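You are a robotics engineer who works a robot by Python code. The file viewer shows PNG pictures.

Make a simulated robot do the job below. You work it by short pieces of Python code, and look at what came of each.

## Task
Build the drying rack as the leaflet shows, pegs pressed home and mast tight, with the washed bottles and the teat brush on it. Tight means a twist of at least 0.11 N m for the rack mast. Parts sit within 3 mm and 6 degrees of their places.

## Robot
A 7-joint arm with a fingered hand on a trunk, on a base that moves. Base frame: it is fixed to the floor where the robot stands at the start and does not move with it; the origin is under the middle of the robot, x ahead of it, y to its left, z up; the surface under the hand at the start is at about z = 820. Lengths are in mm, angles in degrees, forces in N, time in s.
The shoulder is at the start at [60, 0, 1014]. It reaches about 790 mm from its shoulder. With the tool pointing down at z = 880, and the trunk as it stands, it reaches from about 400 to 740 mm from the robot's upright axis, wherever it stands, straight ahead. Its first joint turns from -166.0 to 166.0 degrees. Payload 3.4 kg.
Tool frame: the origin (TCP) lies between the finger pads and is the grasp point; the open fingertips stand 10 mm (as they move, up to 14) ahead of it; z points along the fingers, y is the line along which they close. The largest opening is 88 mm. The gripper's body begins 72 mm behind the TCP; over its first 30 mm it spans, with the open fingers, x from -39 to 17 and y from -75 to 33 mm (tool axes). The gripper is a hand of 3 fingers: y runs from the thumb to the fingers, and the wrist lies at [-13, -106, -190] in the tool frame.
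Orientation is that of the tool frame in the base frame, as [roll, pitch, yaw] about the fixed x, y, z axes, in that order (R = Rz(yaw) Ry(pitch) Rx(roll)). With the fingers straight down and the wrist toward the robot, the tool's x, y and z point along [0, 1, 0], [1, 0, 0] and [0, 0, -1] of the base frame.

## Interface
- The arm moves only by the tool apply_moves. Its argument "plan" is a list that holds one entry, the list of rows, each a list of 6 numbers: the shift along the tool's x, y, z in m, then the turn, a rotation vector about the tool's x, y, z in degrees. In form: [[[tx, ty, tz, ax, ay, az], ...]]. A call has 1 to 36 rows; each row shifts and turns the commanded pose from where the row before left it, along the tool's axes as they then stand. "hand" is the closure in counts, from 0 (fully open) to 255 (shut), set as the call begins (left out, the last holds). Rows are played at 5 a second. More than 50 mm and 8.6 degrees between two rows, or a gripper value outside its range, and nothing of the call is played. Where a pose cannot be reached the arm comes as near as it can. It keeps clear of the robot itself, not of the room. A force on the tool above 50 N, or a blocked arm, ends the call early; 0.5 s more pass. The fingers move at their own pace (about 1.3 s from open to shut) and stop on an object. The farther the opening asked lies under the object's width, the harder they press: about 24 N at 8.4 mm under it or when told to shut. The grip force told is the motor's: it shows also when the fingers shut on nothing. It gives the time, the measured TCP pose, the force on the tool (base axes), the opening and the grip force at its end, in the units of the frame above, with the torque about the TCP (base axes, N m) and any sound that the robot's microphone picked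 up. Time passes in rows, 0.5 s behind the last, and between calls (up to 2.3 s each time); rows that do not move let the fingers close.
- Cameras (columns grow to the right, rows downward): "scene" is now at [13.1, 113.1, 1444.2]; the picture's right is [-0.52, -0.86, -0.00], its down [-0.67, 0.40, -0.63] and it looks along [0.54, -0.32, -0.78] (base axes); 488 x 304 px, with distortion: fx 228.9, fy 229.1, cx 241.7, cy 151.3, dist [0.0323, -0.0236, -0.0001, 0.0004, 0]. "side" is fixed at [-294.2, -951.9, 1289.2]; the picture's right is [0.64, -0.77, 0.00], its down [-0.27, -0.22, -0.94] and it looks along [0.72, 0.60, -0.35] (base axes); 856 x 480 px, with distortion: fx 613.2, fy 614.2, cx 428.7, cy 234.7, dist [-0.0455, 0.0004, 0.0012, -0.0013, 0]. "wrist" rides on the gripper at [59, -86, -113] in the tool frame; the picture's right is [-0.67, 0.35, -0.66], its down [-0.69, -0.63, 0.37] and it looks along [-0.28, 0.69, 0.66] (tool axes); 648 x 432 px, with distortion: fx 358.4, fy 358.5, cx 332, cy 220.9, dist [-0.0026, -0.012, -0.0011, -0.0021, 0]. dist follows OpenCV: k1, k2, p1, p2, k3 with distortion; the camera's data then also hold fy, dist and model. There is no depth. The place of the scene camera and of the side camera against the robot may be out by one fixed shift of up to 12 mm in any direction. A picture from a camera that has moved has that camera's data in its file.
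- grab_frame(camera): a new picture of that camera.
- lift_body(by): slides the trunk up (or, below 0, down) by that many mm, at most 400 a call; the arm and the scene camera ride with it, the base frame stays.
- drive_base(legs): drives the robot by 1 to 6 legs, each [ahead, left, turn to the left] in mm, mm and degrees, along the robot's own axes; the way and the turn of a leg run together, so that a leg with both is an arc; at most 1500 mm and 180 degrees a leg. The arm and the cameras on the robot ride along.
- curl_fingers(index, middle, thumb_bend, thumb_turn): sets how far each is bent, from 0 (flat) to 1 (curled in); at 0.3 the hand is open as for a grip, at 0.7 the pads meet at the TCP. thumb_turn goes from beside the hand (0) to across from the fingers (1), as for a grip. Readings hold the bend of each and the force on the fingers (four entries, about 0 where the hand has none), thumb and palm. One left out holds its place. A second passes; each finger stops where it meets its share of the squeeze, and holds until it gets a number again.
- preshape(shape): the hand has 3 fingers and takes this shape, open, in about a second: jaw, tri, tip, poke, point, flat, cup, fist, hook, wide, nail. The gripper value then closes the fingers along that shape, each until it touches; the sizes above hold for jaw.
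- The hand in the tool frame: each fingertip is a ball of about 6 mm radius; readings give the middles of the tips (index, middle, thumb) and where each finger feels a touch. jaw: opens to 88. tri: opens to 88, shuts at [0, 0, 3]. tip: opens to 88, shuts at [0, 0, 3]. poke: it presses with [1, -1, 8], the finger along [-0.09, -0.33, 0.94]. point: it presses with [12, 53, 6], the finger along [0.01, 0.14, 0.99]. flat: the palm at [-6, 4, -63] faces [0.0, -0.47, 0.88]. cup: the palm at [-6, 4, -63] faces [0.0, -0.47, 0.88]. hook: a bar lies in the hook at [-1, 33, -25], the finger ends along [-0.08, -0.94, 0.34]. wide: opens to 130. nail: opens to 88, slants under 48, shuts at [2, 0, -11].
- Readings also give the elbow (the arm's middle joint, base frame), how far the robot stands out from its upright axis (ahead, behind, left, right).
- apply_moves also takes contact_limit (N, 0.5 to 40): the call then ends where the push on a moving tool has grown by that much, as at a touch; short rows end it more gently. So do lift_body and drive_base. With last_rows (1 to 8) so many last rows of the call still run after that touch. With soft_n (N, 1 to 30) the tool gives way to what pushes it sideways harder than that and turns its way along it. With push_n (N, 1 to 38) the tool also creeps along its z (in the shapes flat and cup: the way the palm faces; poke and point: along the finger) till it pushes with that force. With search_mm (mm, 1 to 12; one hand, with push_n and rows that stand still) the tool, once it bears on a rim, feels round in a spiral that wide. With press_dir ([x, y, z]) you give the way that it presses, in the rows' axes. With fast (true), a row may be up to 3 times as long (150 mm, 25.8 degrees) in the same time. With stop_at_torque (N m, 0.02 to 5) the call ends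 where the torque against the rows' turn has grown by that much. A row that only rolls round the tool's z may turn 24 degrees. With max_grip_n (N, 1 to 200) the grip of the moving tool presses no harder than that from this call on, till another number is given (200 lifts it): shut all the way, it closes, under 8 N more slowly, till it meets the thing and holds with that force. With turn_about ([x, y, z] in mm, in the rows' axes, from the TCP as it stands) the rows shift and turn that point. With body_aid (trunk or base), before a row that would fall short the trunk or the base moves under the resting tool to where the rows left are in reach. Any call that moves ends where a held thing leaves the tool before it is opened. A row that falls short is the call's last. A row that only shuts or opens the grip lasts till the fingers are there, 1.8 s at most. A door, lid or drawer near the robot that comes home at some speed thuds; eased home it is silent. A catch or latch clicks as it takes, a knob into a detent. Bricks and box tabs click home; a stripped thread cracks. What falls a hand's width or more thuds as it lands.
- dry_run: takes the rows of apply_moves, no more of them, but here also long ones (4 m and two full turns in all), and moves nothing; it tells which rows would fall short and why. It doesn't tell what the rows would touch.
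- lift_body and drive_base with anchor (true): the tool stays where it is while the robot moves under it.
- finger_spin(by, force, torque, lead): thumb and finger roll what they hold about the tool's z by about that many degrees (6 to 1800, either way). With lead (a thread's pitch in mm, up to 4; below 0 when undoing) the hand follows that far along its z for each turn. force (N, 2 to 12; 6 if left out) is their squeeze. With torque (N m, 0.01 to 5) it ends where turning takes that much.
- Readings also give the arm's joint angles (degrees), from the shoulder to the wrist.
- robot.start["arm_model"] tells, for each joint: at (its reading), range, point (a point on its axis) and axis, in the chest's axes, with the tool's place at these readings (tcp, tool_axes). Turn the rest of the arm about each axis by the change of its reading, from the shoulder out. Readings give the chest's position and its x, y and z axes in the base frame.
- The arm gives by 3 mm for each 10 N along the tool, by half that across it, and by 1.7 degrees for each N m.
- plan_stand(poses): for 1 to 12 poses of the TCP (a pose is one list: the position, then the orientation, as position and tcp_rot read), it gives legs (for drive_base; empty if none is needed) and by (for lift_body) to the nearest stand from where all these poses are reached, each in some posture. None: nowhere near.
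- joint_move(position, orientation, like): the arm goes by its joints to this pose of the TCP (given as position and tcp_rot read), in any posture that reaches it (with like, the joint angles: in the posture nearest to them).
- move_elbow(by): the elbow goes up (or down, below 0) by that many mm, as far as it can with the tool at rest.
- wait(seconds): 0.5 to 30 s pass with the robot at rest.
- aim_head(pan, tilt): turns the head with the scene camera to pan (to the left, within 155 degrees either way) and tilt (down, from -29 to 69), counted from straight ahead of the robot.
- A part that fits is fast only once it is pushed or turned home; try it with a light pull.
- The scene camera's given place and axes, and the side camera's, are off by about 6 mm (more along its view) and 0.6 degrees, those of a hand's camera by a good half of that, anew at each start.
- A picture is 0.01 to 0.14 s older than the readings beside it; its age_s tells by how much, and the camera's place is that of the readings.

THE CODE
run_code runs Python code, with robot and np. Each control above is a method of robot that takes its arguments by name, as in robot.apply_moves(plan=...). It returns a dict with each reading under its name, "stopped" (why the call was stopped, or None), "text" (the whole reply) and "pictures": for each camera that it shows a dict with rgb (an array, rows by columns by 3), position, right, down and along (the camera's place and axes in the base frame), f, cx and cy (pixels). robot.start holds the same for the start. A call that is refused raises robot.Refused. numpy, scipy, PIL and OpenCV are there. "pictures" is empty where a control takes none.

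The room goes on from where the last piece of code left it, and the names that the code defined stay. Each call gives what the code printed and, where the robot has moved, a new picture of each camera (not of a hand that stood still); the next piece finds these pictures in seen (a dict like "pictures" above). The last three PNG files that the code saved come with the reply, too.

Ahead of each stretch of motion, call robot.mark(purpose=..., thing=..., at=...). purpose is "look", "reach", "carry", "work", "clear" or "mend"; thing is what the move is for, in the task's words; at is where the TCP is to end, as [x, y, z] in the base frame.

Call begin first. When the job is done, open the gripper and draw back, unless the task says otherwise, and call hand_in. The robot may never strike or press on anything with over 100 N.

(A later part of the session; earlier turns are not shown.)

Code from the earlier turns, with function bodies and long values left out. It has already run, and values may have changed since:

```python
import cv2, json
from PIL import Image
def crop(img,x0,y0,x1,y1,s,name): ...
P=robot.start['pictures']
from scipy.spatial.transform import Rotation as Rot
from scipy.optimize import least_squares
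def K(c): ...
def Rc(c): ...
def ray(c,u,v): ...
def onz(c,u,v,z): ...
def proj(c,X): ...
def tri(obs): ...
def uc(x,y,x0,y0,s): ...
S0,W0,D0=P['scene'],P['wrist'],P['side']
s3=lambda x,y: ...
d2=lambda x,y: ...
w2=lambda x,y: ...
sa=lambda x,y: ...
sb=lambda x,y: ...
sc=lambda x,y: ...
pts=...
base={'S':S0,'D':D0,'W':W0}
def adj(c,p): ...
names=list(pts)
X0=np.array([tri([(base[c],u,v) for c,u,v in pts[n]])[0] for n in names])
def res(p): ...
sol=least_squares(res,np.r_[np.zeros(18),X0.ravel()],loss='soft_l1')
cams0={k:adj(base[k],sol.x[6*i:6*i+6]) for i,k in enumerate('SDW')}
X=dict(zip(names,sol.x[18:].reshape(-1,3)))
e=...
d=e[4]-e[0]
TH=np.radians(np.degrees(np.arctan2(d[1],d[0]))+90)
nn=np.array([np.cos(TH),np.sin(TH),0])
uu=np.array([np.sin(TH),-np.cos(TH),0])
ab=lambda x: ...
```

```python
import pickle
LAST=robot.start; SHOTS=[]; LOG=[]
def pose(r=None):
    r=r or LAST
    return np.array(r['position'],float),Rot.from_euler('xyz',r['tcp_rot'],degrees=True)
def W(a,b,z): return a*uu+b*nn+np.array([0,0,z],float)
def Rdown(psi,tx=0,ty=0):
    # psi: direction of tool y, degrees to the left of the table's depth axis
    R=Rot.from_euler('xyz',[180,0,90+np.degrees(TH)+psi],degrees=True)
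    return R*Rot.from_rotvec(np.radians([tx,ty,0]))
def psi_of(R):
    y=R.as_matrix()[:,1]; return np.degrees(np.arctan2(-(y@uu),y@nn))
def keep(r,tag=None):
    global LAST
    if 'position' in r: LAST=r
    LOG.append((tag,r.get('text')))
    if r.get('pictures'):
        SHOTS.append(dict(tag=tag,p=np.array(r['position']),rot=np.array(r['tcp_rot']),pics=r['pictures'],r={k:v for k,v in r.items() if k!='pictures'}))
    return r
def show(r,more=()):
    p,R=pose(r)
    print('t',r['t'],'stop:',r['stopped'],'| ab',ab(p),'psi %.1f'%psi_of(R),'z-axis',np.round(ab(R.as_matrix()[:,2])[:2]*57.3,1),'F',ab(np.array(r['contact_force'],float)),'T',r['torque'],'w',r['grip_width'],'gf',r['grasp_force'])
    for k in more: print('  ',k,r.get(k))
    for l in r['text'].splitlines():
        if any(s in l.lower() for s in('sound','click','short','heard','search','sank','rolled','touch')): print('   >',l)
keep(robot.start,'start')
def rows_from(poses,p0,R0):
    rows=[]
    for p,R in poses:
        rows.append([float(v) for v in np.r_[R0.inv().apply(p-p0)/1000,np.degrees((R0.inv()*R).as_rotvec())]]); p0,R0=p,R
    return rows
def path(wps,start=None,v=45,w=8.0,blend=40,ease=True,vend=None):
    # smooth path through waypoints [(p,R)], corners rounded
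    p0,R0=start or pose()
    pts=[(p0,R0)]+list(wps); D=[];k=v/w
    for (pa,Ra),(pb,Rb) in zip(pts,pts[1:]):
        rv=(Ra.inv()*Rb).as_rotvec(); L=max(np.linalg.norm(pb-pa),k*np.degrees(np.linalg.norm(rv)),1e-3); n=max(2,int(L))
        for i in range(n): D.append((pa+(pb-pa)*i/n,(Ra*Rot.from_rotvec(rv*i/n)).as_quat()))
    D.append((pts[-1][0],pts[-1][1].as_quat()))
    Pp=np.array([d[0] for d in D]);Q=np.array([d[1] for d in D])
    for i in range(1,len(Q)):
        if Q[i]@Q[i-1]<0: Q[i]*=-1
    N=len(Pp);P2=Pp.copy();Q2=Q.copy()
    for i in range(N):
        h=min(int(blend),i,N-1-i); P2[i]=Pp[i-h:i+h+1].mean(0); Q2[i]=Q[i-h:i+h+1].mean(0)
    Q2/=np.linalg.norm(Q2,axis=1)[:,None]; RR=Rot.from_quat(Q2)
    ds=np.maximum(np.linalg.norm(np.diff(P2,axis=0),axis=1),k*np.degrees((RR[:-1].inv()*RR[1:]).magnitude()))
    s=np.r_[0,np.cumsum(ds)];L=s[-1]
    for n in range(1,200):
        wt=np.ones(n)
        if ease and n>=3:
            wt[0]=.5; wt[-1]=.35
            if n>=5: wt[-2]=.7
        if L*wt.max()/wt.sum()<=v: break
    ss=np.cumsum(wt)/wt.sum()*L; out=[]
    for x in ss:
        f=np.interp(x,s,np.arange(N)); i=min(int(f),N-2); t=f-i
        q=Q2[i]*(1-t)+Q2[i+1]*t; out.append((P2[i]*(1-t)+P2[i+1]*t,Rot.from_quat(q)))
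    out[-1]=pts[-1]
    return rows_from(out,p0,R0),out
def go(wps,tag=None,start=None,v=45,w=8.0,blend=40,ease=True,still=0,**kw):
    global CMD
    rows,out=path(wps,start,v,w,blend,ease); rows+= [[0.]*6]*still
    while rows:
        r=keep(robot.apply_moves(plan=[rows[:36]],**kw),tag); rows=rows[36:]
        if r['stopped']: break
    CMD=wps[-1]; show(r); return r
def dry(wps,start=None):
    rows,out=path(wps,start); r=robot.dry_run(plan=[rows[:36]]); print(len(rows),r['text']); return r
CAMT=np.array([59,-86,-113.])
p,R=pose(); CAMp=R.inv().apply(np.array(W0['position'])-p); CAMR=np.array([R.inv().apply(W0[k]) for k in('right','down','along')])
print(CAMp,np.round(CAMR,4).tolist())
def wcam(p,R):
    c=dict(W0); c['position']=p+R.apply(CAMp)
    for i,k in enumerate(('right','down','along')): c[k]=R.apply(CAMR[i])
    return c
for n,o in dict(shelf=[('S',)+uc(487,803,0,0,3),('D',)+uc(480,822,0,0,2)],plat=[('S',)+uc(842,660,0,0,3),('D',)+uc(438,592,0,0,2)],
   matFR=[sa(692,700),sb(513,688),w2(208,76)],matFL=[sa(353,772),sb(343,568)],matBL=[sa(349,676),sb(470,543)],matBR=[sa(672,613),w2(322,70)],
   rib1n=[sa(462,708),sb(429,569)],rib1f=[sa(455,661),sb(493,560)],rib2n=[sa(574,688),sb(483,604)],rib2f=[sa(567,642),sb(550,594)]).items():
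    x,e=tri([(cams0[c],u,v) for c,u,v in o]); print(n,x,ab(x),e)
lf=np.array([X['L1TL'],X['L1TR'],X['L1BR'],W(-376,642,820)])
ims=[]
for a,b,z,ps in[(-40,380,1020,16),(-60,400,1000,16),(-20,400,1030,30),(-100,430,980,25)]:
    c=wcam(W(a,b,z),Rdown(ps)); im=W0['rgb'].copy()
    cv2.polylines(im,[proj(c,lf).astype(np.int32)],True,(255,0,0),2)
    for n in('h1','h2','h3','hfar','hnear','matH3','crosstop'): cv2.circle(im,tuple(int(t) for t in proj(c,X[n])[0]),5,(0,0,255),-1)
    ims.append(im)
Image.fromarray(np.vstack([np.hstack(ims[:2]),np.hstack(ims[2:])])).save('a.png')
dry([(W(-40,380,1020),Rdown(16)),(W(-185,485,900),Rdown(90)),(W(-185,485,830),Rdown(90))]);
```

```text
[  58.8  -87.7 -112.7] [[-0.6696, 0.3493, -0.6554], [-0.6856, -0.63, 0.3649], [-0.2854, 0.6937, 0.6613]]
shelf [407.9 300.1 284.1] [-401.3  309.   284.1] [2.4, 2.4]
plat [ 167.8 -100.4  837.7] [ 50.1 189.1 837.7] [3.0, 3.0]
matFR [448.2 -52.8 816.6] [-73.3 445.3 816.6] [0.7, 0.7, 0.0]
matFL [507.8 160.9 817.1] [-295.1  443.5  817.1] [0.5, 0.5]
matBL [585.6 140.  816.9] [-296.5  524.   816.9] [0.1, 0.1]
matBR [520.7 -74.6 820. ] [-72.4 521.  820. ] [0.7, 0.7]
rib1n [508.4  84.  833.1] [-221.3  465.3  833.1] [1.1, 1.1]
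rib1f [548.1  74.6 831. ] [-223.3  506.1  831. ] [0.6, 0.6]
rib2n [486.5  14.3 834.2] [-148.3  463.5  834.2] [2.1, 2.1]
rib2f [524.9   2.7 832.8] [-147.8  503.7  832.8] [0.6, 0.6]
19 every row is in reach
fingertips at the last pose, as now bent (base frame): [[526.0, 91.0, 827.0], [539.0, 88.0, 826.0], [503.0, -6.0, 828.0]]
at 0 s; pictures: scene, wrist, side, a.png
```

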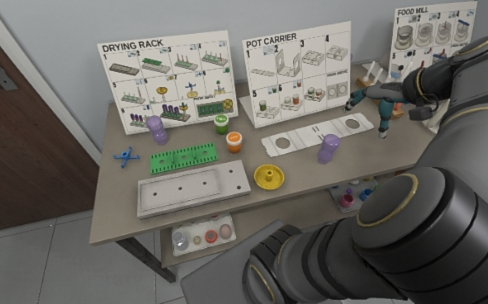

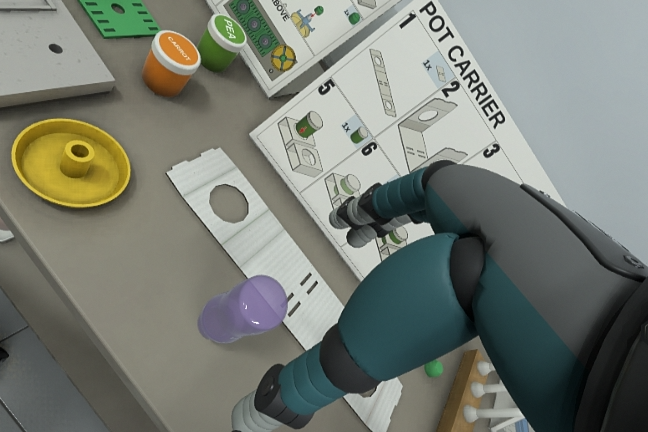

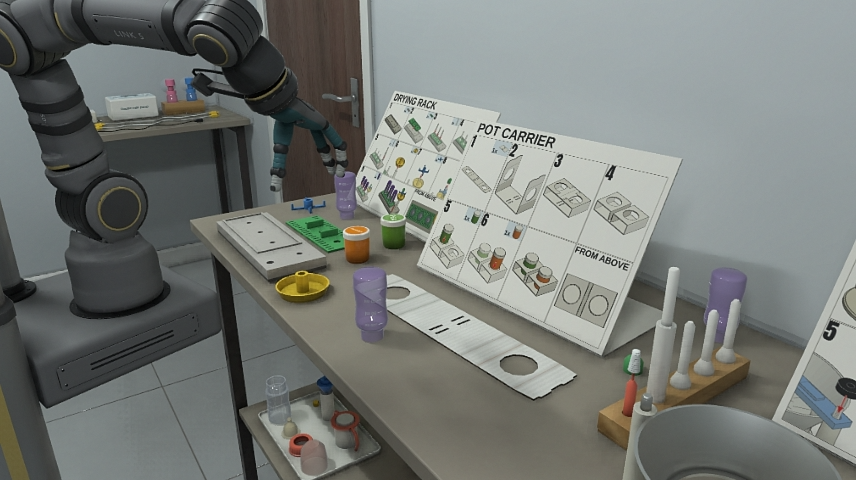

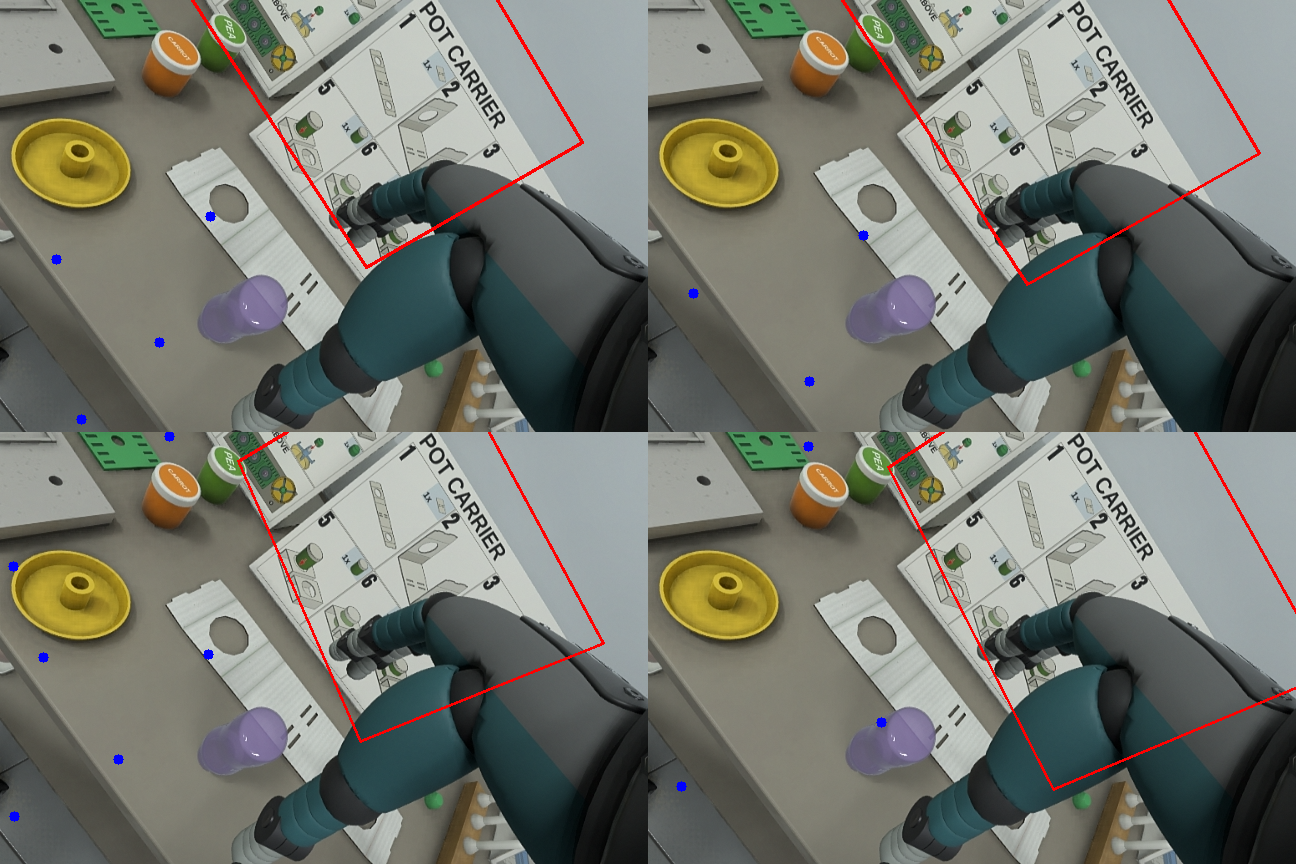

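```python
tgt=W(-45,390,1020)
robot.mark(purpose='reach',thing='green mat of the drying rack',at=[float(v) for v in W(-185,485,826)])
r=go([(tgt,Rdown(24))],'way1',still=1)
show(r,['stands out','joint angles','elbow','chest position','robot x, y, heading'])
c=r['pictures']['wrist']; p,R=pose(); print(R.inv().apply(np.array(c['position'])-p))
def rectify(c,corners,Wd,Ht,name=None):
    TL,TR,BR,BL=corners
    gx,gy=np.meshgrid(np.linspace(0,1,Wd),np.linspace(0,1,Ht))
    G=(TL*(1-gx[...,None])+TR*gx[...,None])*(1-gy[...,None])+(BL*(1-gx[...,None])+BR*gx[...,None])*gy[...,None]
    uv=proj(c,G.reshape(-1,3)).reshape(Ht,Wd,2).astype(np.float32)
    im=cv2.remap(c['rgb'],uv[...,0],uv[...,1],cv2.INTER_CUBIC)
    if name: Image.fromarray(im).save(name)
    return im
rectify(c,lf,1470,1050,'a.png');
```

```text
t 3.0 stop: None | ab [ -42.7  388.9 1019.3] psi 23.9 z-axis [ 0. -0.] F [-0.4  0.6 -0.5] T [-0.04, 0.03, 0.01] w 87.4 gf 0.2
t 3.0 stop: None | ab [ -42.7  388.9 1019.3] psi 23.9 z-axis [ 0. -0.] F [-0.4  0.6 -0.5] T [-0.04, 0.03, 0.01] w 87.4 gf 0.2
   stands out [452.0, 245.0, 238.0, 237.0]
   joint angles [3.4, -22.4, -15.8, 128.7, 16.0, 40.8, -36.7]
   elbow [-7.6, -5.6, 1266.4]
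   chest position [-0.7, 0.4, 1013.4]
   robot x, y, heading [0.6, -1.0, -0.2]
Traceback (most recent call last):
  File "code6", line 6, in <module>
    c=r['pictures']['wrist']; p,R=pose(); print(R.inv().apply(np.array(c['position'])-p))
      ~~~~~~~~~~~~~^^^^^^^^^
KeyError: 'wrist'
at 3 s; pictures: scene, wrist, side
```

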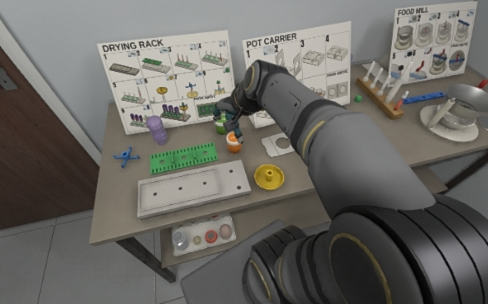

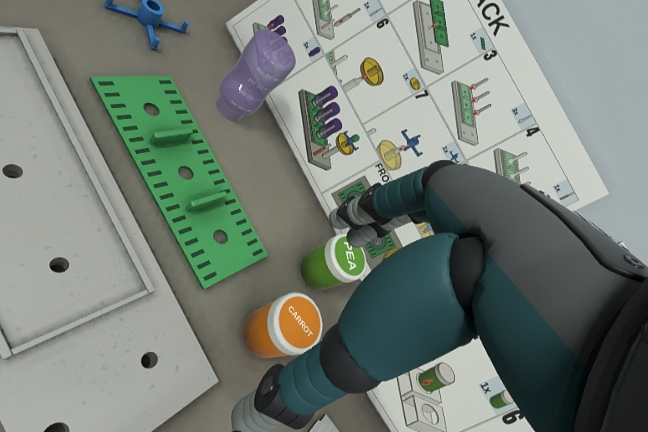

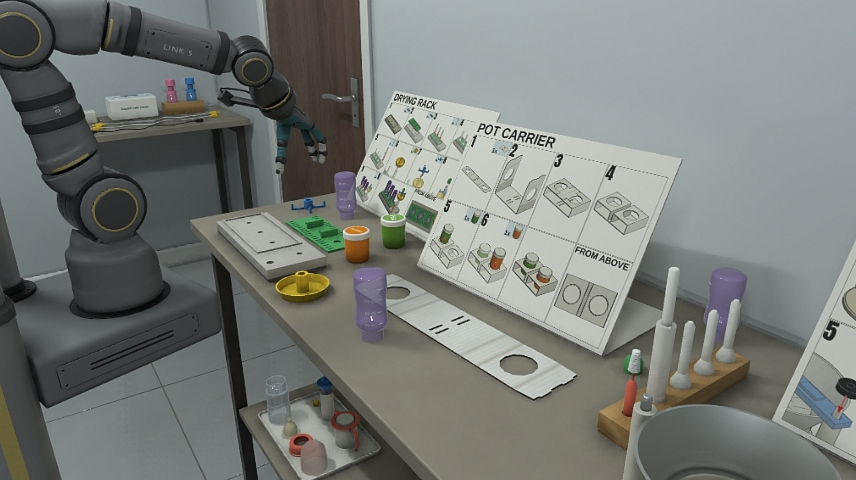

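```python
print(r['text']); print(r['pictures'].keys(), seen.keys())
PIC={}
def store(tag):
    PIC[tag]=dict(pics={k:dict(v) for k,v in seen.items()},r={k:v for k,v in LAST.items() if k!='pictures'})
    if 'wrist' in seen:
        p,R=pose(); c=seen['wrist']; print(tag,'cam in tool',R.inv().apply(np.array(c['position'])-p))
    return PIC[tag]['pics']
PIC['start']=dict(pics=robot.start['pictures'],r={k:v for k,v in robot.start.items() if k!='pictures'})
c=store('way1')['wrist']
def rectify(c,corners,Wd,Ht,name=None):
    TL,TR,BR,BL=corners
    gx,gy=np.meshgrid(np.linspace(0,1,Wd),np.linspace(0,1,Ht))
    G=(TL*(1-gx[...,None])+TR*gx[...,None])*(1-gy[...,None])+(BL*(1-gx[...,None])+BR*gx[...,None])*gy[...,None]
    uv=proj(c,G.reshape(-1,3)).reshape(Ht,Wd,2).astype(np.float32)
    im=cv2.remap(c['rgb'],uv[...,0],uv[...,1],cv2.INTER_CUBIC)
    if name: Image.fromarray(im).save(name)
    return im
rectify(c,lf,1470,1050,'a.png');
crop(c['rgb'],0,0,330,432,3,'b.png')
crop(seen['scene']['rgb'],340,0,488,160,7,'c.png')
```

```text
t: 3.0
position: [385.5, -66.5, 1019.3]
tcp_rot: [-180.0, 0.0, 97.8]
contact_force: [0.7, 0.2, -0.5]
torque: [-0.04, 0.03, 0.01]
grip_width: 87.4
grasp_force: 0.2
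shape: jaw
bend: [0.3, 0.3, 0.3, 0.97]
finger forces: [0.0, 0.0, 0.1, 0.0, 0.0, 0.0]
fingertips: [[5.7, 49.5, 1.7], [-8.2, 49.8, 3.0], [-0.1, -50.1, 1.0]]
joint angles: [3.4, -22.4, -15.8, 128.7, 16.0, 40.8, -36.7]
elbow: [-7.6, -5.6, 1266.4]
joints allow a turn about the tool's z of: [170.0, -150.0]
trunk travel left (down, up): [-487.0, 103.0]
robot x, y, heading: [0.6, -1.0, -0.2]
stands out: [452.0, 245.0, 238.0, 237.0]
chest position: [-0.7, 0.4, 1013.4]
chest axes: [[1.0, 0.0, 0.0007], [0.0, 1.0, -0.0004], [-0.0007, 0.0004, 1.0]]
head pan, tilt: [-31.1, 51.2]
dict_keys([]) dict_keys(['scene', 'wrist', 'side'])
way1 cam in tool [  59.4  -85.1 -112.3]
at 3 s; pictures: a.png, b.png, c.png
```

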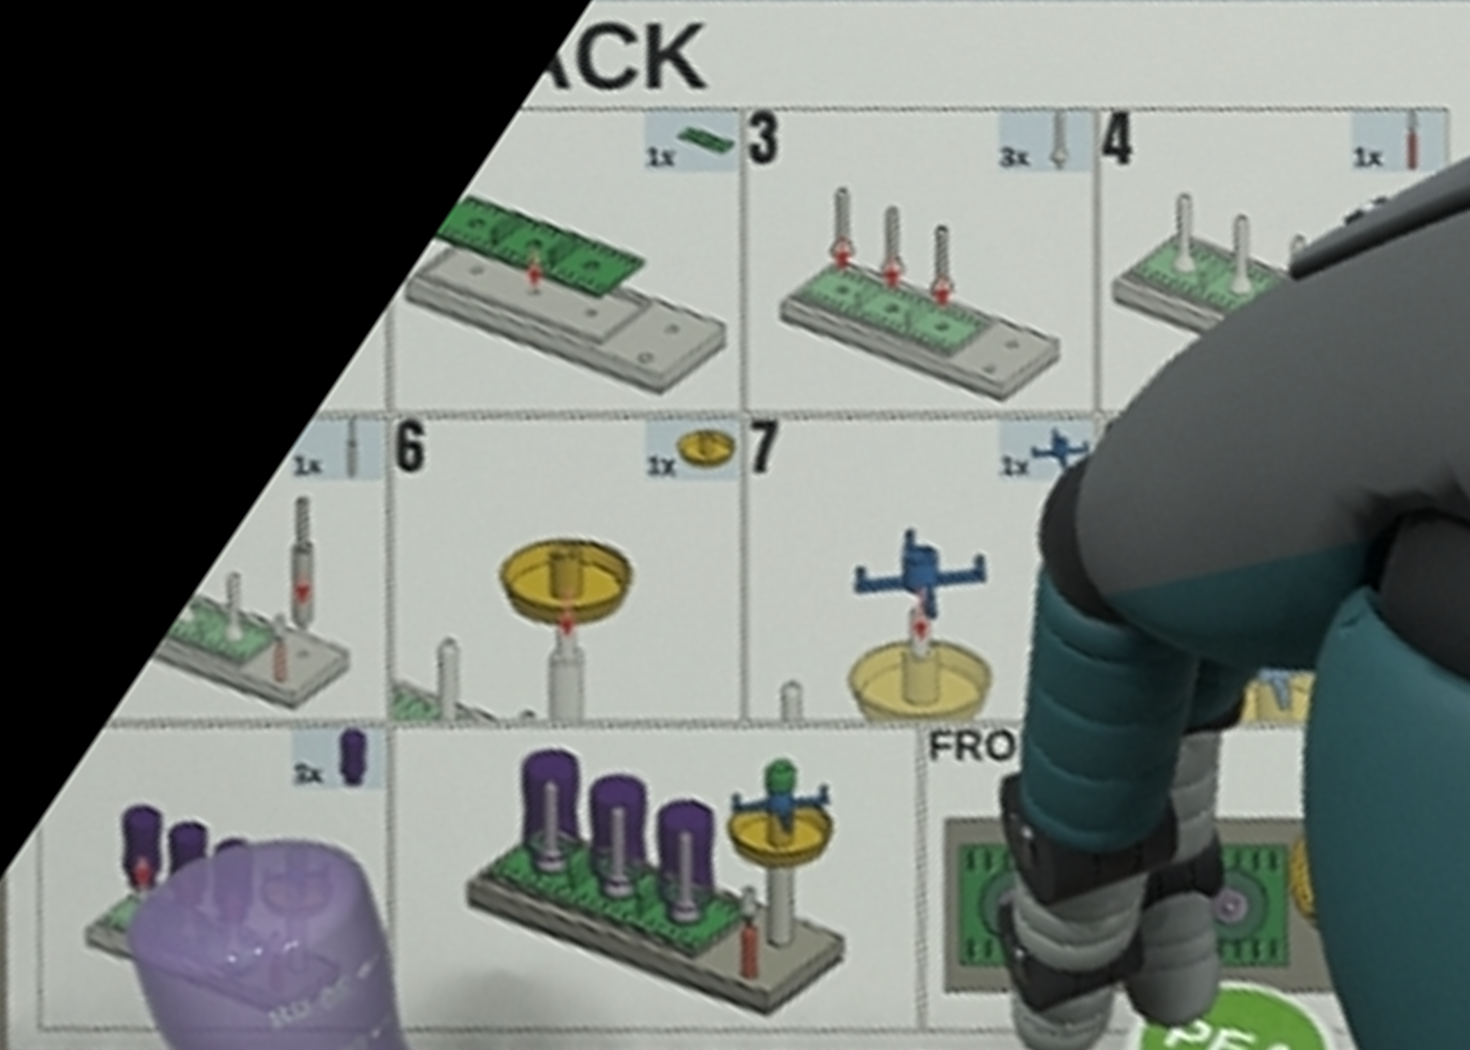

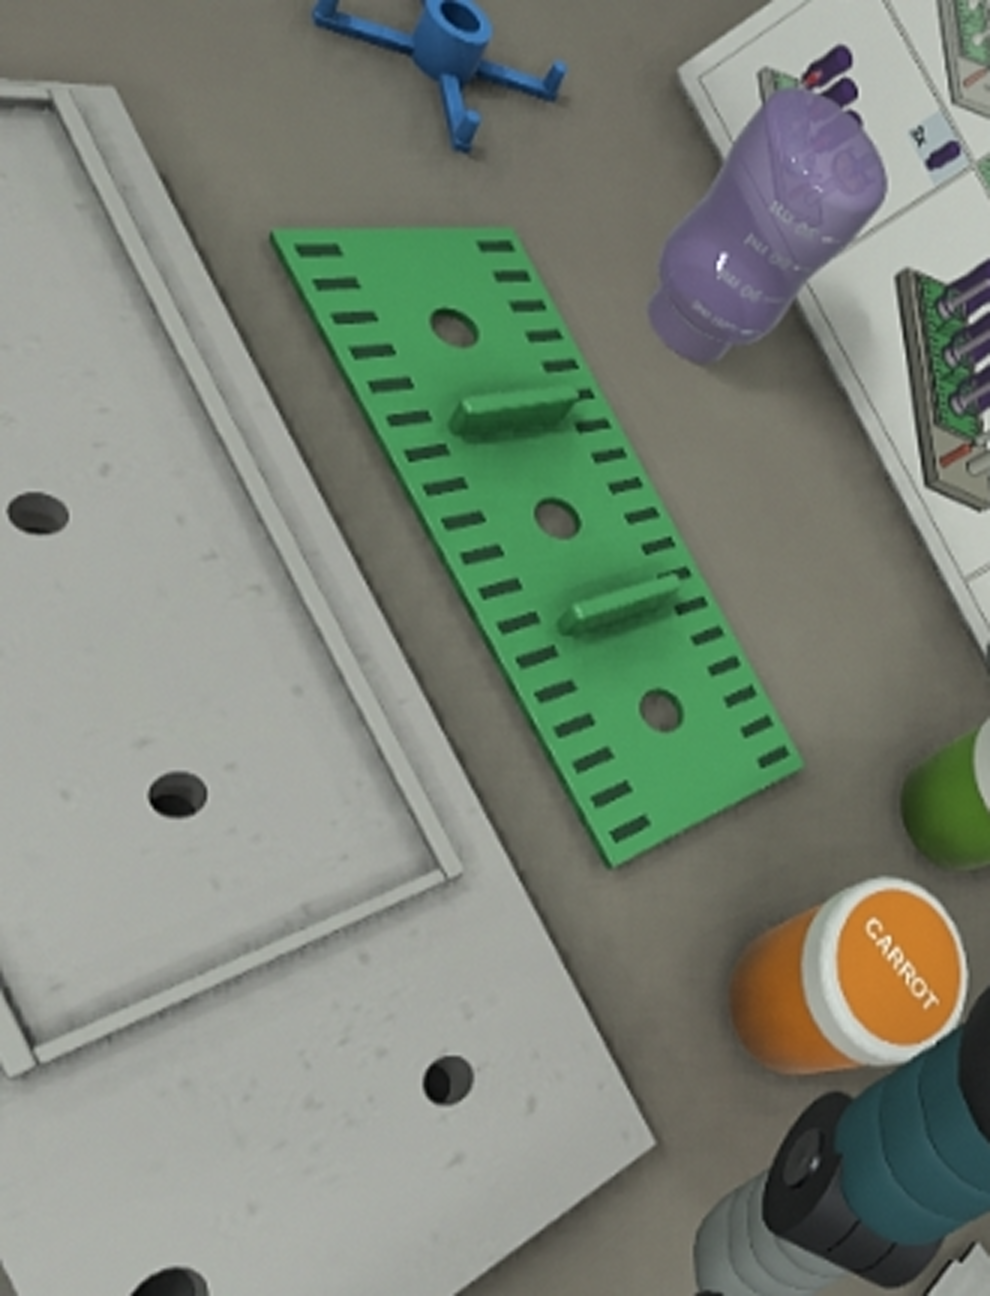

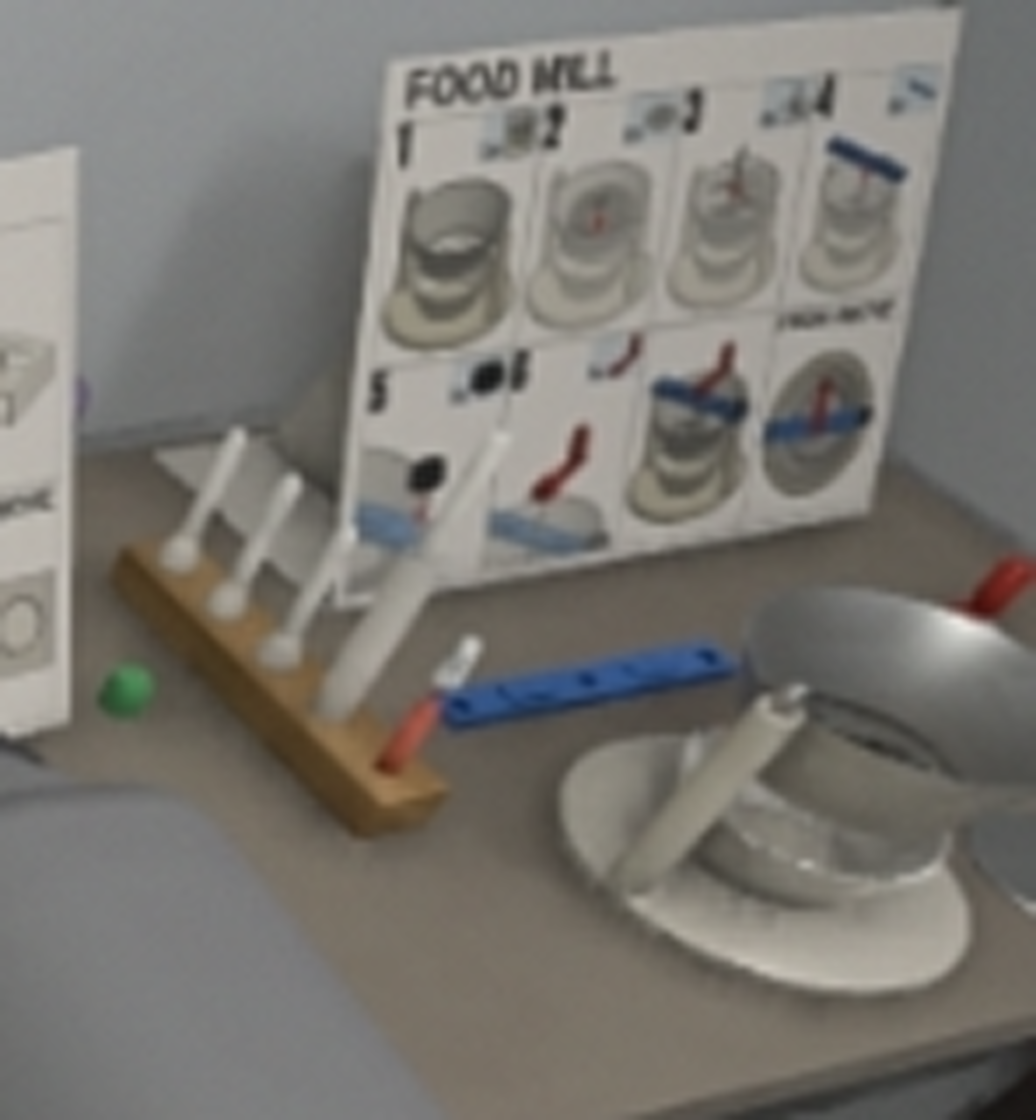

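```python
from scipy.ndimage import map_coordinates
def fit_ell(img,u,v,rad,chan=None,rng=(0.55,1.45),n=72,sign=None,ang=None,dbg=None):
    # edge of a round feature around (u,v); rad=(rough radius in px); returns centre, ellipse
    I=img.astype(float); I=I.mean(2) if chan is None else I@np.array(chan,float)
    el=((u,v),(2*rad,2*rad),0) if np.isscalar(rad) else rad
    for it in range(3):
        (cu,cv_),(A,B),an=el; t=np.linspace(0,2*np.pi,n,endpoint=False); ca,sa_=np.cos(np.radians(an)),np.sin(np.radians(an))
        ex=A/2*np.cos(t)*ca-B/2*np.sin(t)*sa_; ey=A/2*np.cos(t)*sa_+B/2*np.sin(t)*ca
        lo,hi=rng if it==0 else (1-2.2/(min(A,B)/2+1),1+2.2/(min(A,B)/2+1))
        s=np.linspace(lo,hi,61); U=cu+ex[:,None]*s; V=cv_+ey[:,None]*s
        pr=map_coordinates(I,[V,U],order=3,mode='nearest'); g=np.gradient(pr,axis=1); g=np.abs(g) if sign is None else g*sign
        j=g.argmax(1); ok=(U[np.arange(n),j]>1)&(V[np.arange(n),j]>1)&(U[np.arange(n),j]<I.shape[1]-2)&(V[np.arange(n),j]<I.shape[0]-2)
        E=np.c_[U[np.arange(n),j],V[np.arange(n),j]][ok].astype(np.float32)
        for _ in range(3):
            el=cv2.fitEllipse(E); (cu,cv_),(A,B),an=el; ca,sa_=np.cos(np.radians(an)),np.sin(np.radians(an))
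            d=E-[cu,cv_]; q=np.hypot((d[:,0]*ca+d[:,1]*sa_)/(A/2),(-d[:,0]*sa_+d[:,1]*ca)/(B/2))-1
            k=np.abs(q)<max(2*np.std(q),0.02)
            if k.sum()>10: E=E[k]
    return np.array(el[0]),el,E
def tiles(img,items,h=20,s=6,name='a.png',cols=5):
    T=[]
    for (u,v),E in items:
        x0,y0=int(u)-h,int(v)-h; pad=cv2.copyMakeBorder(img,h*2,h*2,h*2,h*2,cv2.BORDER_CONSTANT)
        t=cv2.resize(pad[y0+2*h:y0+4*h,x0+2*h:x0+4*h],None,fx=s,fy=s,interpolation=cv2.INTER_CUBIC)
        for e in list(E)+[(u,v)]: cv2.circle(t,(int((e[0]-x0+.5)*s),int((e[1]-y0+.5)*s)),1,(255,0,0),-1)
        T.append(t)
    while len(T)%cols: T.append(T[0]*0)
    Image.fromarray(np.vstack([np.hstack(T[i:i+cols]) for i in range(0,len(T),cols)])).save(name)
OBS={}
def ob(tag,cam,name,uv,sig=0.3): OBS[(tag,cam,name)]=(np.array(uv,float),sig)
c=PIC['way1']['pics']['wrist']; it=[]
G=(-1,2,-1)
for n,(x,y),rad,ch,sg in[('h2',(38,513),8.5,None,1),('h3',(178,795),8.5,None,1),('hfar',(448,1080),8,None,1),('m1',(454,327),7,G,1),('m2',(557,518),7,G,1),('m3',(661,710),7,G,1)]:
    ce,el,E=fit_ell(c['rgb'],*uc(x,y,0,0,3),rad,ch,sign=sg); it.append((ce,E)); ob('way1','wrist',n,ce)
    z=840 if n[0]=='h' else 820
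    Q=np.array([onz(c,*e,z) for e in E]); cc=onz(c,*ce,z)
    print(n,ce,ab(cc),'r',np.linalg.norm(Q-cc,axis=1).mean().round(2))
tiles(c['rgb'],it,cols=6)
for n,(x,y),z in[('matFL',(271,230),820),('matBL',(516,228),820),('matBR',(803,765),820),('matFR',(616,865),820),('rib1n',(465,405),833),('rib1f',(580,392),833),('rib2n',(574,610),833),('rib2f',(680,579),833),('trayFR',(655,1142),840),('rimFR',(444,868),843),('rimNR',(34,1049),843),('rimFL',(49,100),843)]:
    print(n,ab(onz(c,*uc(x,y,0,0,3),z)))
```

```text
h2 [ 12.2 170.7] [-201.2  351.2  840. ] r 5.38
h3 [ 58.9 264.5] [-129.   350.8  840. ] r 5.4
hfar [149.  359.7] [-42.4 372.5 840. ] r 5.61
m1 [150.9 108.8] [-252.9  481.2  820. ] r 7.34
m2 [185.2 172.5] [-180.9  481.9  820. ] r 7.24
m3 [219.7 236.6] [-108.9  482.4  820. ] r 7.06
matFL [-290.   441.1  820. ]
matBL [-290.9  522.4  820. ]
matBR [-71.8 523.1 820. ]
matFR [-70.4 444.5 820. ]
rib1n [-218.2  463.9  833. ]
rib1f [-217.8  504.2  833. ]
rib2n [-146.   464.2  833. ]
rib2f [-145.9  504.4  833. ]
trayFR [ -0.3 408.5 840. ]
rimFR [-88.8 392.7 843. ]
rimNR [-89.4 309.8 843. ]
rimFL [-312.6  392.4  843. ]
at 3 s; pictures: a.png
```

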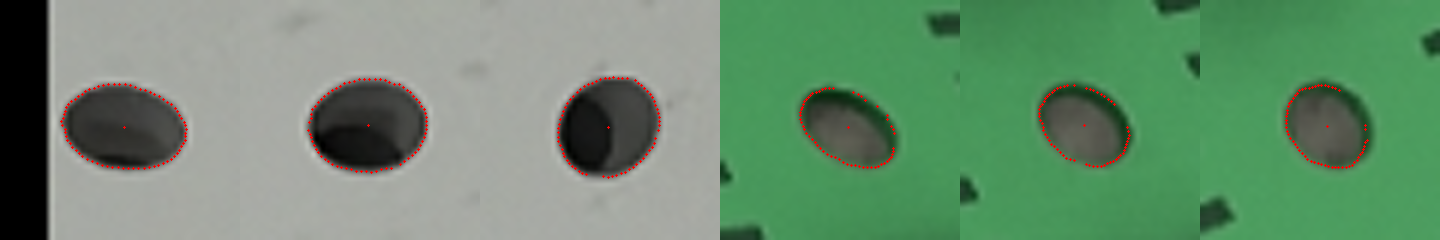

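```python
r=go([(W(-182,483,905),Rdown(90)),(W(-182,483,875),Rdown(90))],'premat',still=1,blend=25)
show(r,['stands out','joint angles'])
```

```text
t 5.9 stop: None | ab [-184.6  484.8  873.6] psi 90.2 z-axis [0.2 0. ] F [0.  0.3 0.7] T [0.01, 0.02, 0.05] w 87.4 gf 0.1
t 5.9 stop: None | ab [-184.6  484.8  873.6] psi 90.2 z-axis [0.2 0. ] F [0.  0.3 0.7] T [0.01, 0.02, 0.05] w 87.4 gf 0.1
   stands out [562.0, 245.0, 238.0, 237.0]
   joint angles [-5.8, 34.1, -18.0, 91.9, 54.1, 63.5, -112.1]
at 6 s; pictures: scene, wrist, side
```

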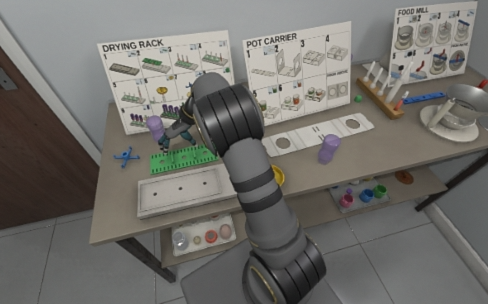

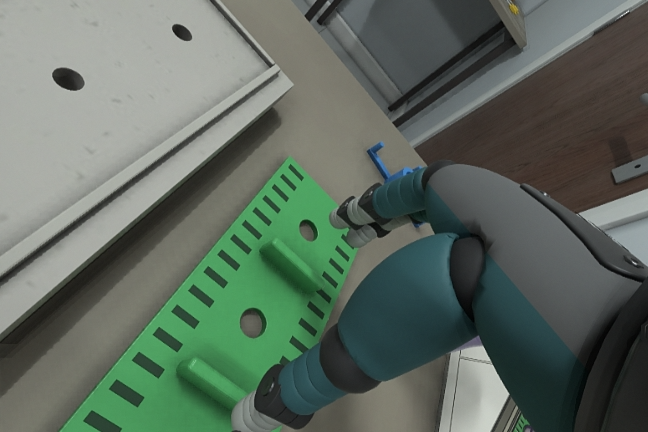

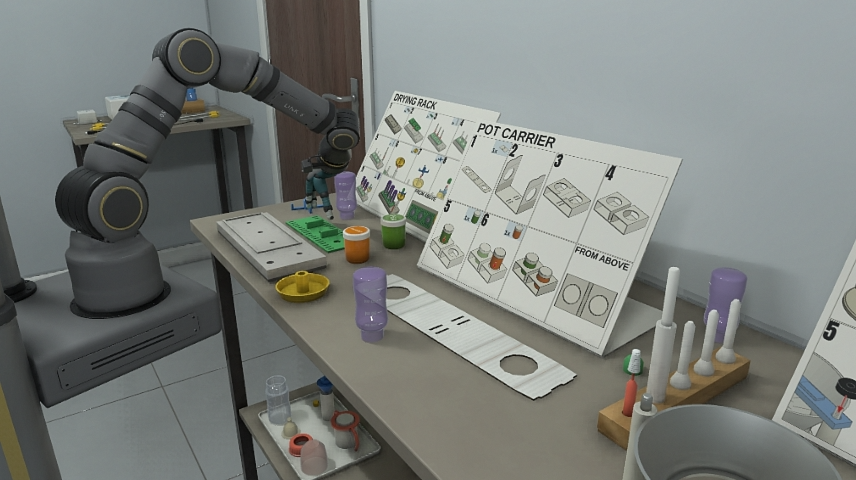

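```python
c=store('premat')['wrist']; it=[]
for n,(x,y),el,ch in[('h1',(182,32),((182,32),(22,16),35),None),('h2',(68,79),((68,79),(33,22),20),None),('m1',(308,230),((308,230),(17,23),-25),(0,1,0)),('m2',(253,323),((253,323),(26,30),-20),(0,1,0))]:
    ce,el,E=fit_ell(c['rgb'],x,y,el,ch,sign=1,rng=(.8,1.25)); it.append((ce,E)); ob('premat','wrist',n,ce)
    z=840 if n[0]=='h' else 820
    Q=np.array([onz(c,*e,z) for e in E]); cc=onz(c,*ce,z)
    print(n,ce,ab(cc),'r',np.linalg.norm(Q-cc,axis=1).mean().round(2))
c1=PIC['way1']['pics']['wrist']
for n,(x,y) in[('m1',(454,327)),('m2',(557,518)),('m3',(661,710))]:
    u,v=uc(x,y,0,0,3); ce,el,E=fit_ell(c1['rgb'],u,v,((u,v),(18,13),35),(0,1,0),sign=1,rng=(.8,1.25)); ob('way1','wrist',n,ce); print(n,ce)
ce,el,E=fit_ell(W0['rgb'],55.3,48.3,((55.3,48.3),(15,9),20),None,sign=1); ob('start','wrist','hfar',ce,.3)
ce,el,E=fit_ell(W0['rgb'],117.3,8.3,((117.3,8.3),(15,10),25),(0,1,0),sign=1); ob('start','wrist','m3',ce,.4)
tiles(c['rgb'],it,h=25,cols=4)
crop(c['rgb'],140,40,400,432,3,'b.png')
for t in PIC:
    cc=PIC[t]['pics']['wrist']; p,R=pose(PIC[t]['r'])
    print(t,R.inv().apply(np.array(cc['position'])-p),np.round([R.inv().apply(cc[k]) for k in('right','down','along')],4).tolist())
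```

```text
premat cam in tool [  59.9  -86.9 -114.1]
h1 [181.6  32.1] [-272.   353.9  840. ] r 5.43
h2 [67.9 78.6] [-198.9  353.6  840. ] r 5.48
m1 [307.9 230. ] [-251.   485.1  820. ] r 7.63
m2 [252.6 322.5] [-178.3  485.9  820. ] r 7.65
m1 [150.9 108.9]
m2 [185.3 172.4]
m3 [220.  236.4]
start [  58.8  -87.7 -112.7] [[-0.6696, 0.3493, -0.6554], [-0.6856, -0.63, 0.3649], [-0.2854, 0.6937, 0.6613]]
way1 [  59.4  -85.1 -112.3] [[-0.6708, 0.3484, -0.6547], [-0.6852, -0.6288, 0.3675], [-0.2838, 0.6951, 0.6605]]
premat [  59.9  -86.9 -114.1] [[-0.6709, 0.3477, -0.6549], [-0.6843, -0.6303, 0.3664], [-0.2854, 0.6941, 0.661]]
at 6 s; pictures: a.png, b.png
```

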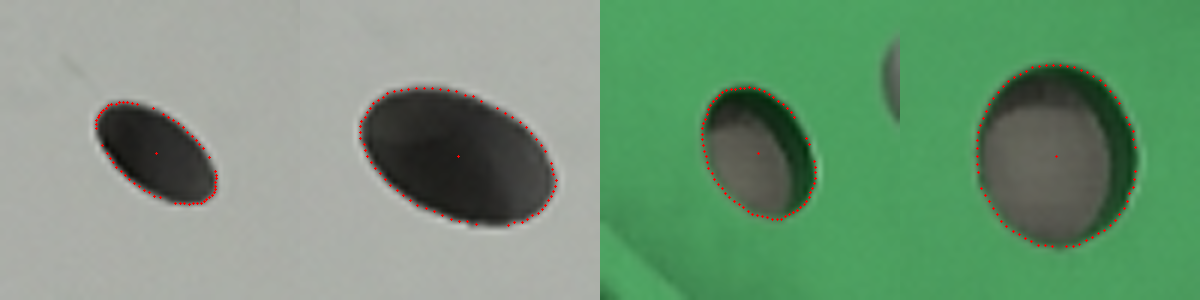

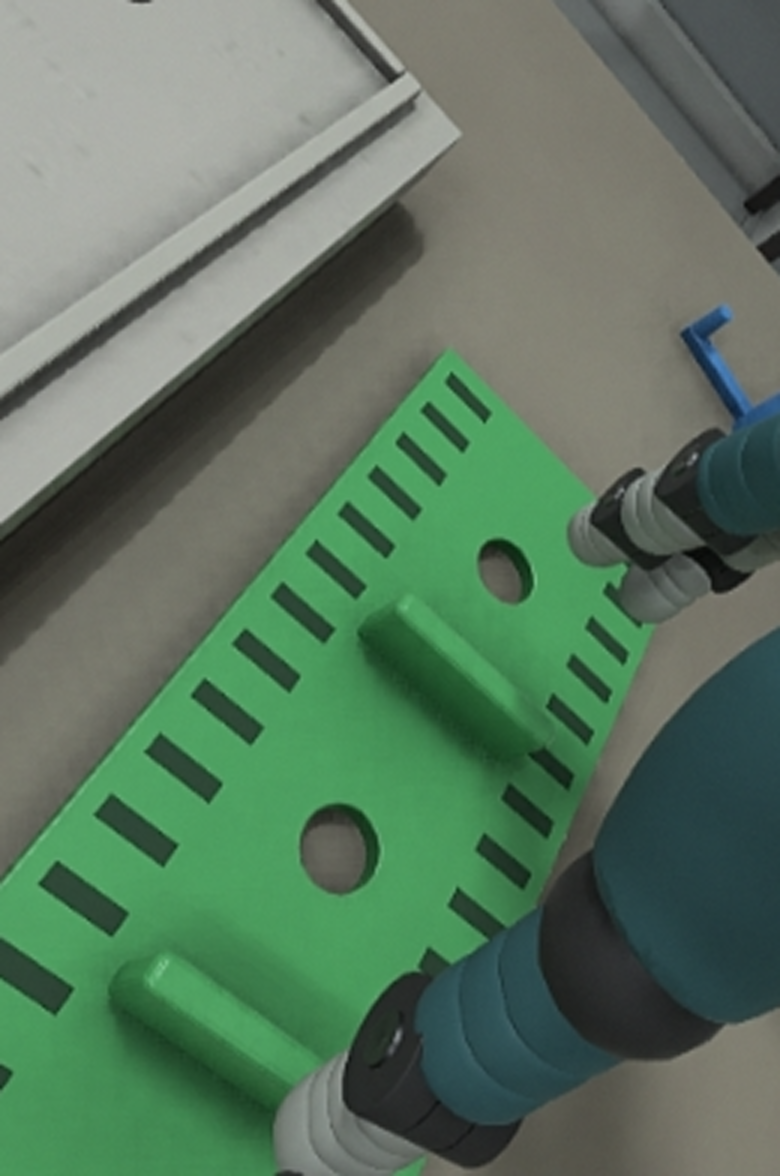

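```python
def mount_nominal():
    Ps=[];Rs=[]
    for t in PIC:
        if 'wrist' not in PIC[t]['pics']: continue
        cc=PIC[t]['pics']['wrist']; p,R=pose(PIC[t]['r'])
        Ps.append(R.inv().apply(np.array(cc['position'])-p)); Rs.append((R.inv()*Rot.from_matrix(Rc(cc).T)))
    Pm=np.clip(np.mean(Ps,0),CAMT-.5,CAMT+.5)
    return Pm,Rot.concatenate(Rs).mean()
MP,MR=mount_nominal()
def tool_from_cam(cc):
    R=Rot.from_matrix(Rc(cc).T)*MR.inv(); return np.array(cc['position'])-R.apply(MP),R
for t in PIC:
    p,R=tool_from_cam(PIC[t]['pics']['wrist']); print(t,ab(p),psi_of(R),ab(R.as_matrix()[:,2])*57.3,'| read',ab(pose(PIC[t]['r'])[0]),psi_of(pose(PIC[t]['r'])[1]))
# chain of commands
p,R=tool_from_cam(PIC['start']['pics']['wrist'])
for t0,tg in[('start',(W(-45,390,1020),Rdown(24))),('way1',(W(-182,483,875),Rdown(90)))]:
    pr,Rr=pose(PIC[t0]['r']); p=p+R.apply(Rr.inv().apply(tg[0]-pr)); R=R*Rr.inv()*tg[1]; print('cmd',ab(p),psi_of(R))
for n,o in pts.items():
    for cn,u,v in o:
        cam={'S':'scene','D':'side','W':'wrist'}[cn]
        if ('start',cam,n) not in OBS: ob('start',cam,n.replace('matH3','m3'),(u,v),0.6) if ('start',cam,n.replace('matH3','m3')) not in OBS else None
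def mkcam(c,p,R):
    c=dict(c); M=R.as_matrix(); c['position']=p; c['right'],c['down'],c['along']=M[:,0],M[:,1],M[:,2]; return c
def rv(x): return Rot.from_rotvec(np.radians(x))
CAL={}
def camcal(tag,cam,cal=None,dp=None,c=None):
    cal=cal or CAL; c=c or PIC[tag]['pics'][cam]; R=Rot.from_matrix(Rc(c).T); p=np.array(c['position'],float)
    if cam=='side': return mkcam(c,p+cal['side'][:3],rv(cal['side'][3:])*R)
    if dp is None: dp=cal.get((tag,cam),np.zeros(6))
    p=p+dp[:3]; R=rv(dp[3:])*R
    return mkcam(c,p+R.apply(cal[cam][:3]),R*rv(cal[cam][3:]))
PRI={}
def BA(sigp=0.5,sigr=0.08,verbose=True):
    global CAL,XX
    names=sorted({k[2] for k in OBS}); names=[n for n in names if sum(k[2]==n for k in OBS)>=2 or n in PRI]
    views=sorted({k[:2] for k in OBS if k[2] in names}); mv=[v for v in views if v[1]!='side']
    z=dict(wrist=np.zeros(6),scene=np.zeros(6),side=np.zeros(6)); cal0={**z,**CAL}
    X0=[]
    for n in names:
        o=[(camcal(k[0],k[1],cal0),*OBS[k][0]) for k in OBS if k[2]==n]
        X0.append(tri(o)[0] if len(o)>1 else onz(*o[0],PRI[n][0]))
    idx={v:[(names.index(k[2]),k) for k in OBS if k[:2]==v and k[2] in names] for v in views}
    def unpack(x):
        cal=dict(wrist=x[:6],scene=x[6:12],side=x[12:18])
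        for i,v in enumerate(mv): cal[v]=x[18+6*i:24+6*i]
        return cal,x[18+6*len(mv):].reshape(-1,3)
    def f(x):
        cal,Xs=unpack(x); r=[]
        for v in views:
            c=camcal(*v,cal); uv=proj(c,Xs[[i for i,k in idx[v]]])
            r.append(((uv-np.array([OBS[k][0] for i,k in idx[v]]))/np.array([OBS[k][1] for i,k in idx[v]])[:,None]).ravel())
        r.append(x[:18]/np.array([2,2,3,.25,.25,.25]+[7,7,8,.4,.4,.4]*2))
        r.append(x[18:18+6*len(mv)]/np.tile([sigp]*3+[sigr]*3,len(mv)))
        r.append(np.array([(Xs[names.index(n)][2]-PRI[n][0])/PRI[n][1] for n in PRI if n in names]))
        for g in SAMEZ:
            zz=[Xs[names.index(n)][2] for n in g if n in names]; r.append(np.diff(zz)/0.1)
        return np.concatenate(r)
    x0=np.r_[cal0['wrist'],cal0['scene'],cal0['side'],np.concatenate([cal0.get(v,np.zeros(6)) for v in mv]),np.ravel(X0)]
    s=least_squares(f,x0,loss='soft_l1',f_scale=1.5); CAL,Xs=unpack(s.x); XX=dict(zip(names,Xs))
    sd=np.sqrt(np.diag(np.linalg.inv(s.jac.T@s.jac)))
    if verbose:
        print('cost',round(s.cost,1),'n',len(s.fun)-len(x0))
        for k,i in(('wrist',0),('scene',6),('side',12)): print(k,np.round(CAL[k],2).tolist(),np.round(sd[i:i+6],2).tolist())
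    return sd[18+6*len(mv):].reshape(-1,3)
SAMEZ=[['h1','h2','h3','hfar','hnear'],['m1','m2','m3']]
BA()
for n in['h1','h2','h3','hfar','hnear','m1','m2','m3','card1','card2']: print(n,ab(XX[n]))
print({k:np.round(v,2).tolist() for k,v in CAL.items() if isinstance(k,tuple)})
c=camcal('premat','wrist'); p,R=tool_from_cam(PIC['premat']['pics']['wrist'])
im=cv2.resize(c['rgb'],None,fx=2,fy=2,interpolation=cv2.INTER_CUBIC)
for ft in LAST['fingertips']:
    q=p+R.apply(ft); uv=proj(c,q)[0]; rr=6*c['f']/((q-c['position'])@c['along']); cv2.circle(im,tuple(int(x*2+.5) for x in uv),int(rr*2),(255,0,0),1)
Image.fromarray(im).save('a.png')
```

```text
start [ 252.   279.2 1075.6] 16.17159972722362 [  0.    0.2 -57.3] | read [ 251.   280.3 1076. ] 16.158152729140753
way1 [ -43.6  390.2 1018.6] 23.90188791072355 [ -0.1   0.  -57.3] | read [ -42.7  388.9 1019.3] 23.858152729140755
premat [-184.1  484.3  874.7] 90.10091290022328 [  0.2  -0.  -57.3] | read [-184.6  484.8  873.6] 90.15815272914075
cmd [ -43.9  388.8 1019.2] 24.013228309858665
cmd [-183.2  482.5  874.6] 90.15513330284291
cost 12.3 n 65
wrist [1.88, -1.19, 2.97, 0.11, 0.11, 0.23] [1.87, 1.39, 2.09, 0.17, 0.18, 0.14]
scene [-3.08, 4.8, 2.82, -0.04, 0.15, -0.17] [2.97, 3.95, 3.36, 0.28, 0.23, 0.18]
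side [-5.23, 10.04, -6.7, -0.01, 0.15, 0.15] [4.32, 5.33, 4.88, 0.17, 0.27, 0.19]
h1 [-274.1  356.   842. ]
h2 [-201.7  355.6  842. ]
h3 [-129.7  354.9  842. ]
hfar [-43.5 376.2 842. ]
hnear [-34.2 314.3 842. ]
m1 [-253.4  485.6  821.6]
m2 [-181.4  486.2  821.6]
m3 [-109.7  486.6  821.6]
card1 [165.6 461.4 819. ]
card2 [457.7 481.9 821.7]
{('premat', 'wrist'): [-0.06, 0.06, -0.17, -0.01, -0.0, 0.02], ('start', 'scene'): [-0.0, 0.02, -0.02, -0.01, 0.01, 0.0], ('start', 'wrist'): [0.11, -0.11, 0.09, 0.01, -0.02, -0.02], ('way1', 'wrist'): [-0.03, -0.01, 0.12, 0.0, -0.0, -0.01]}
at 6 s; pictures: a.png
```

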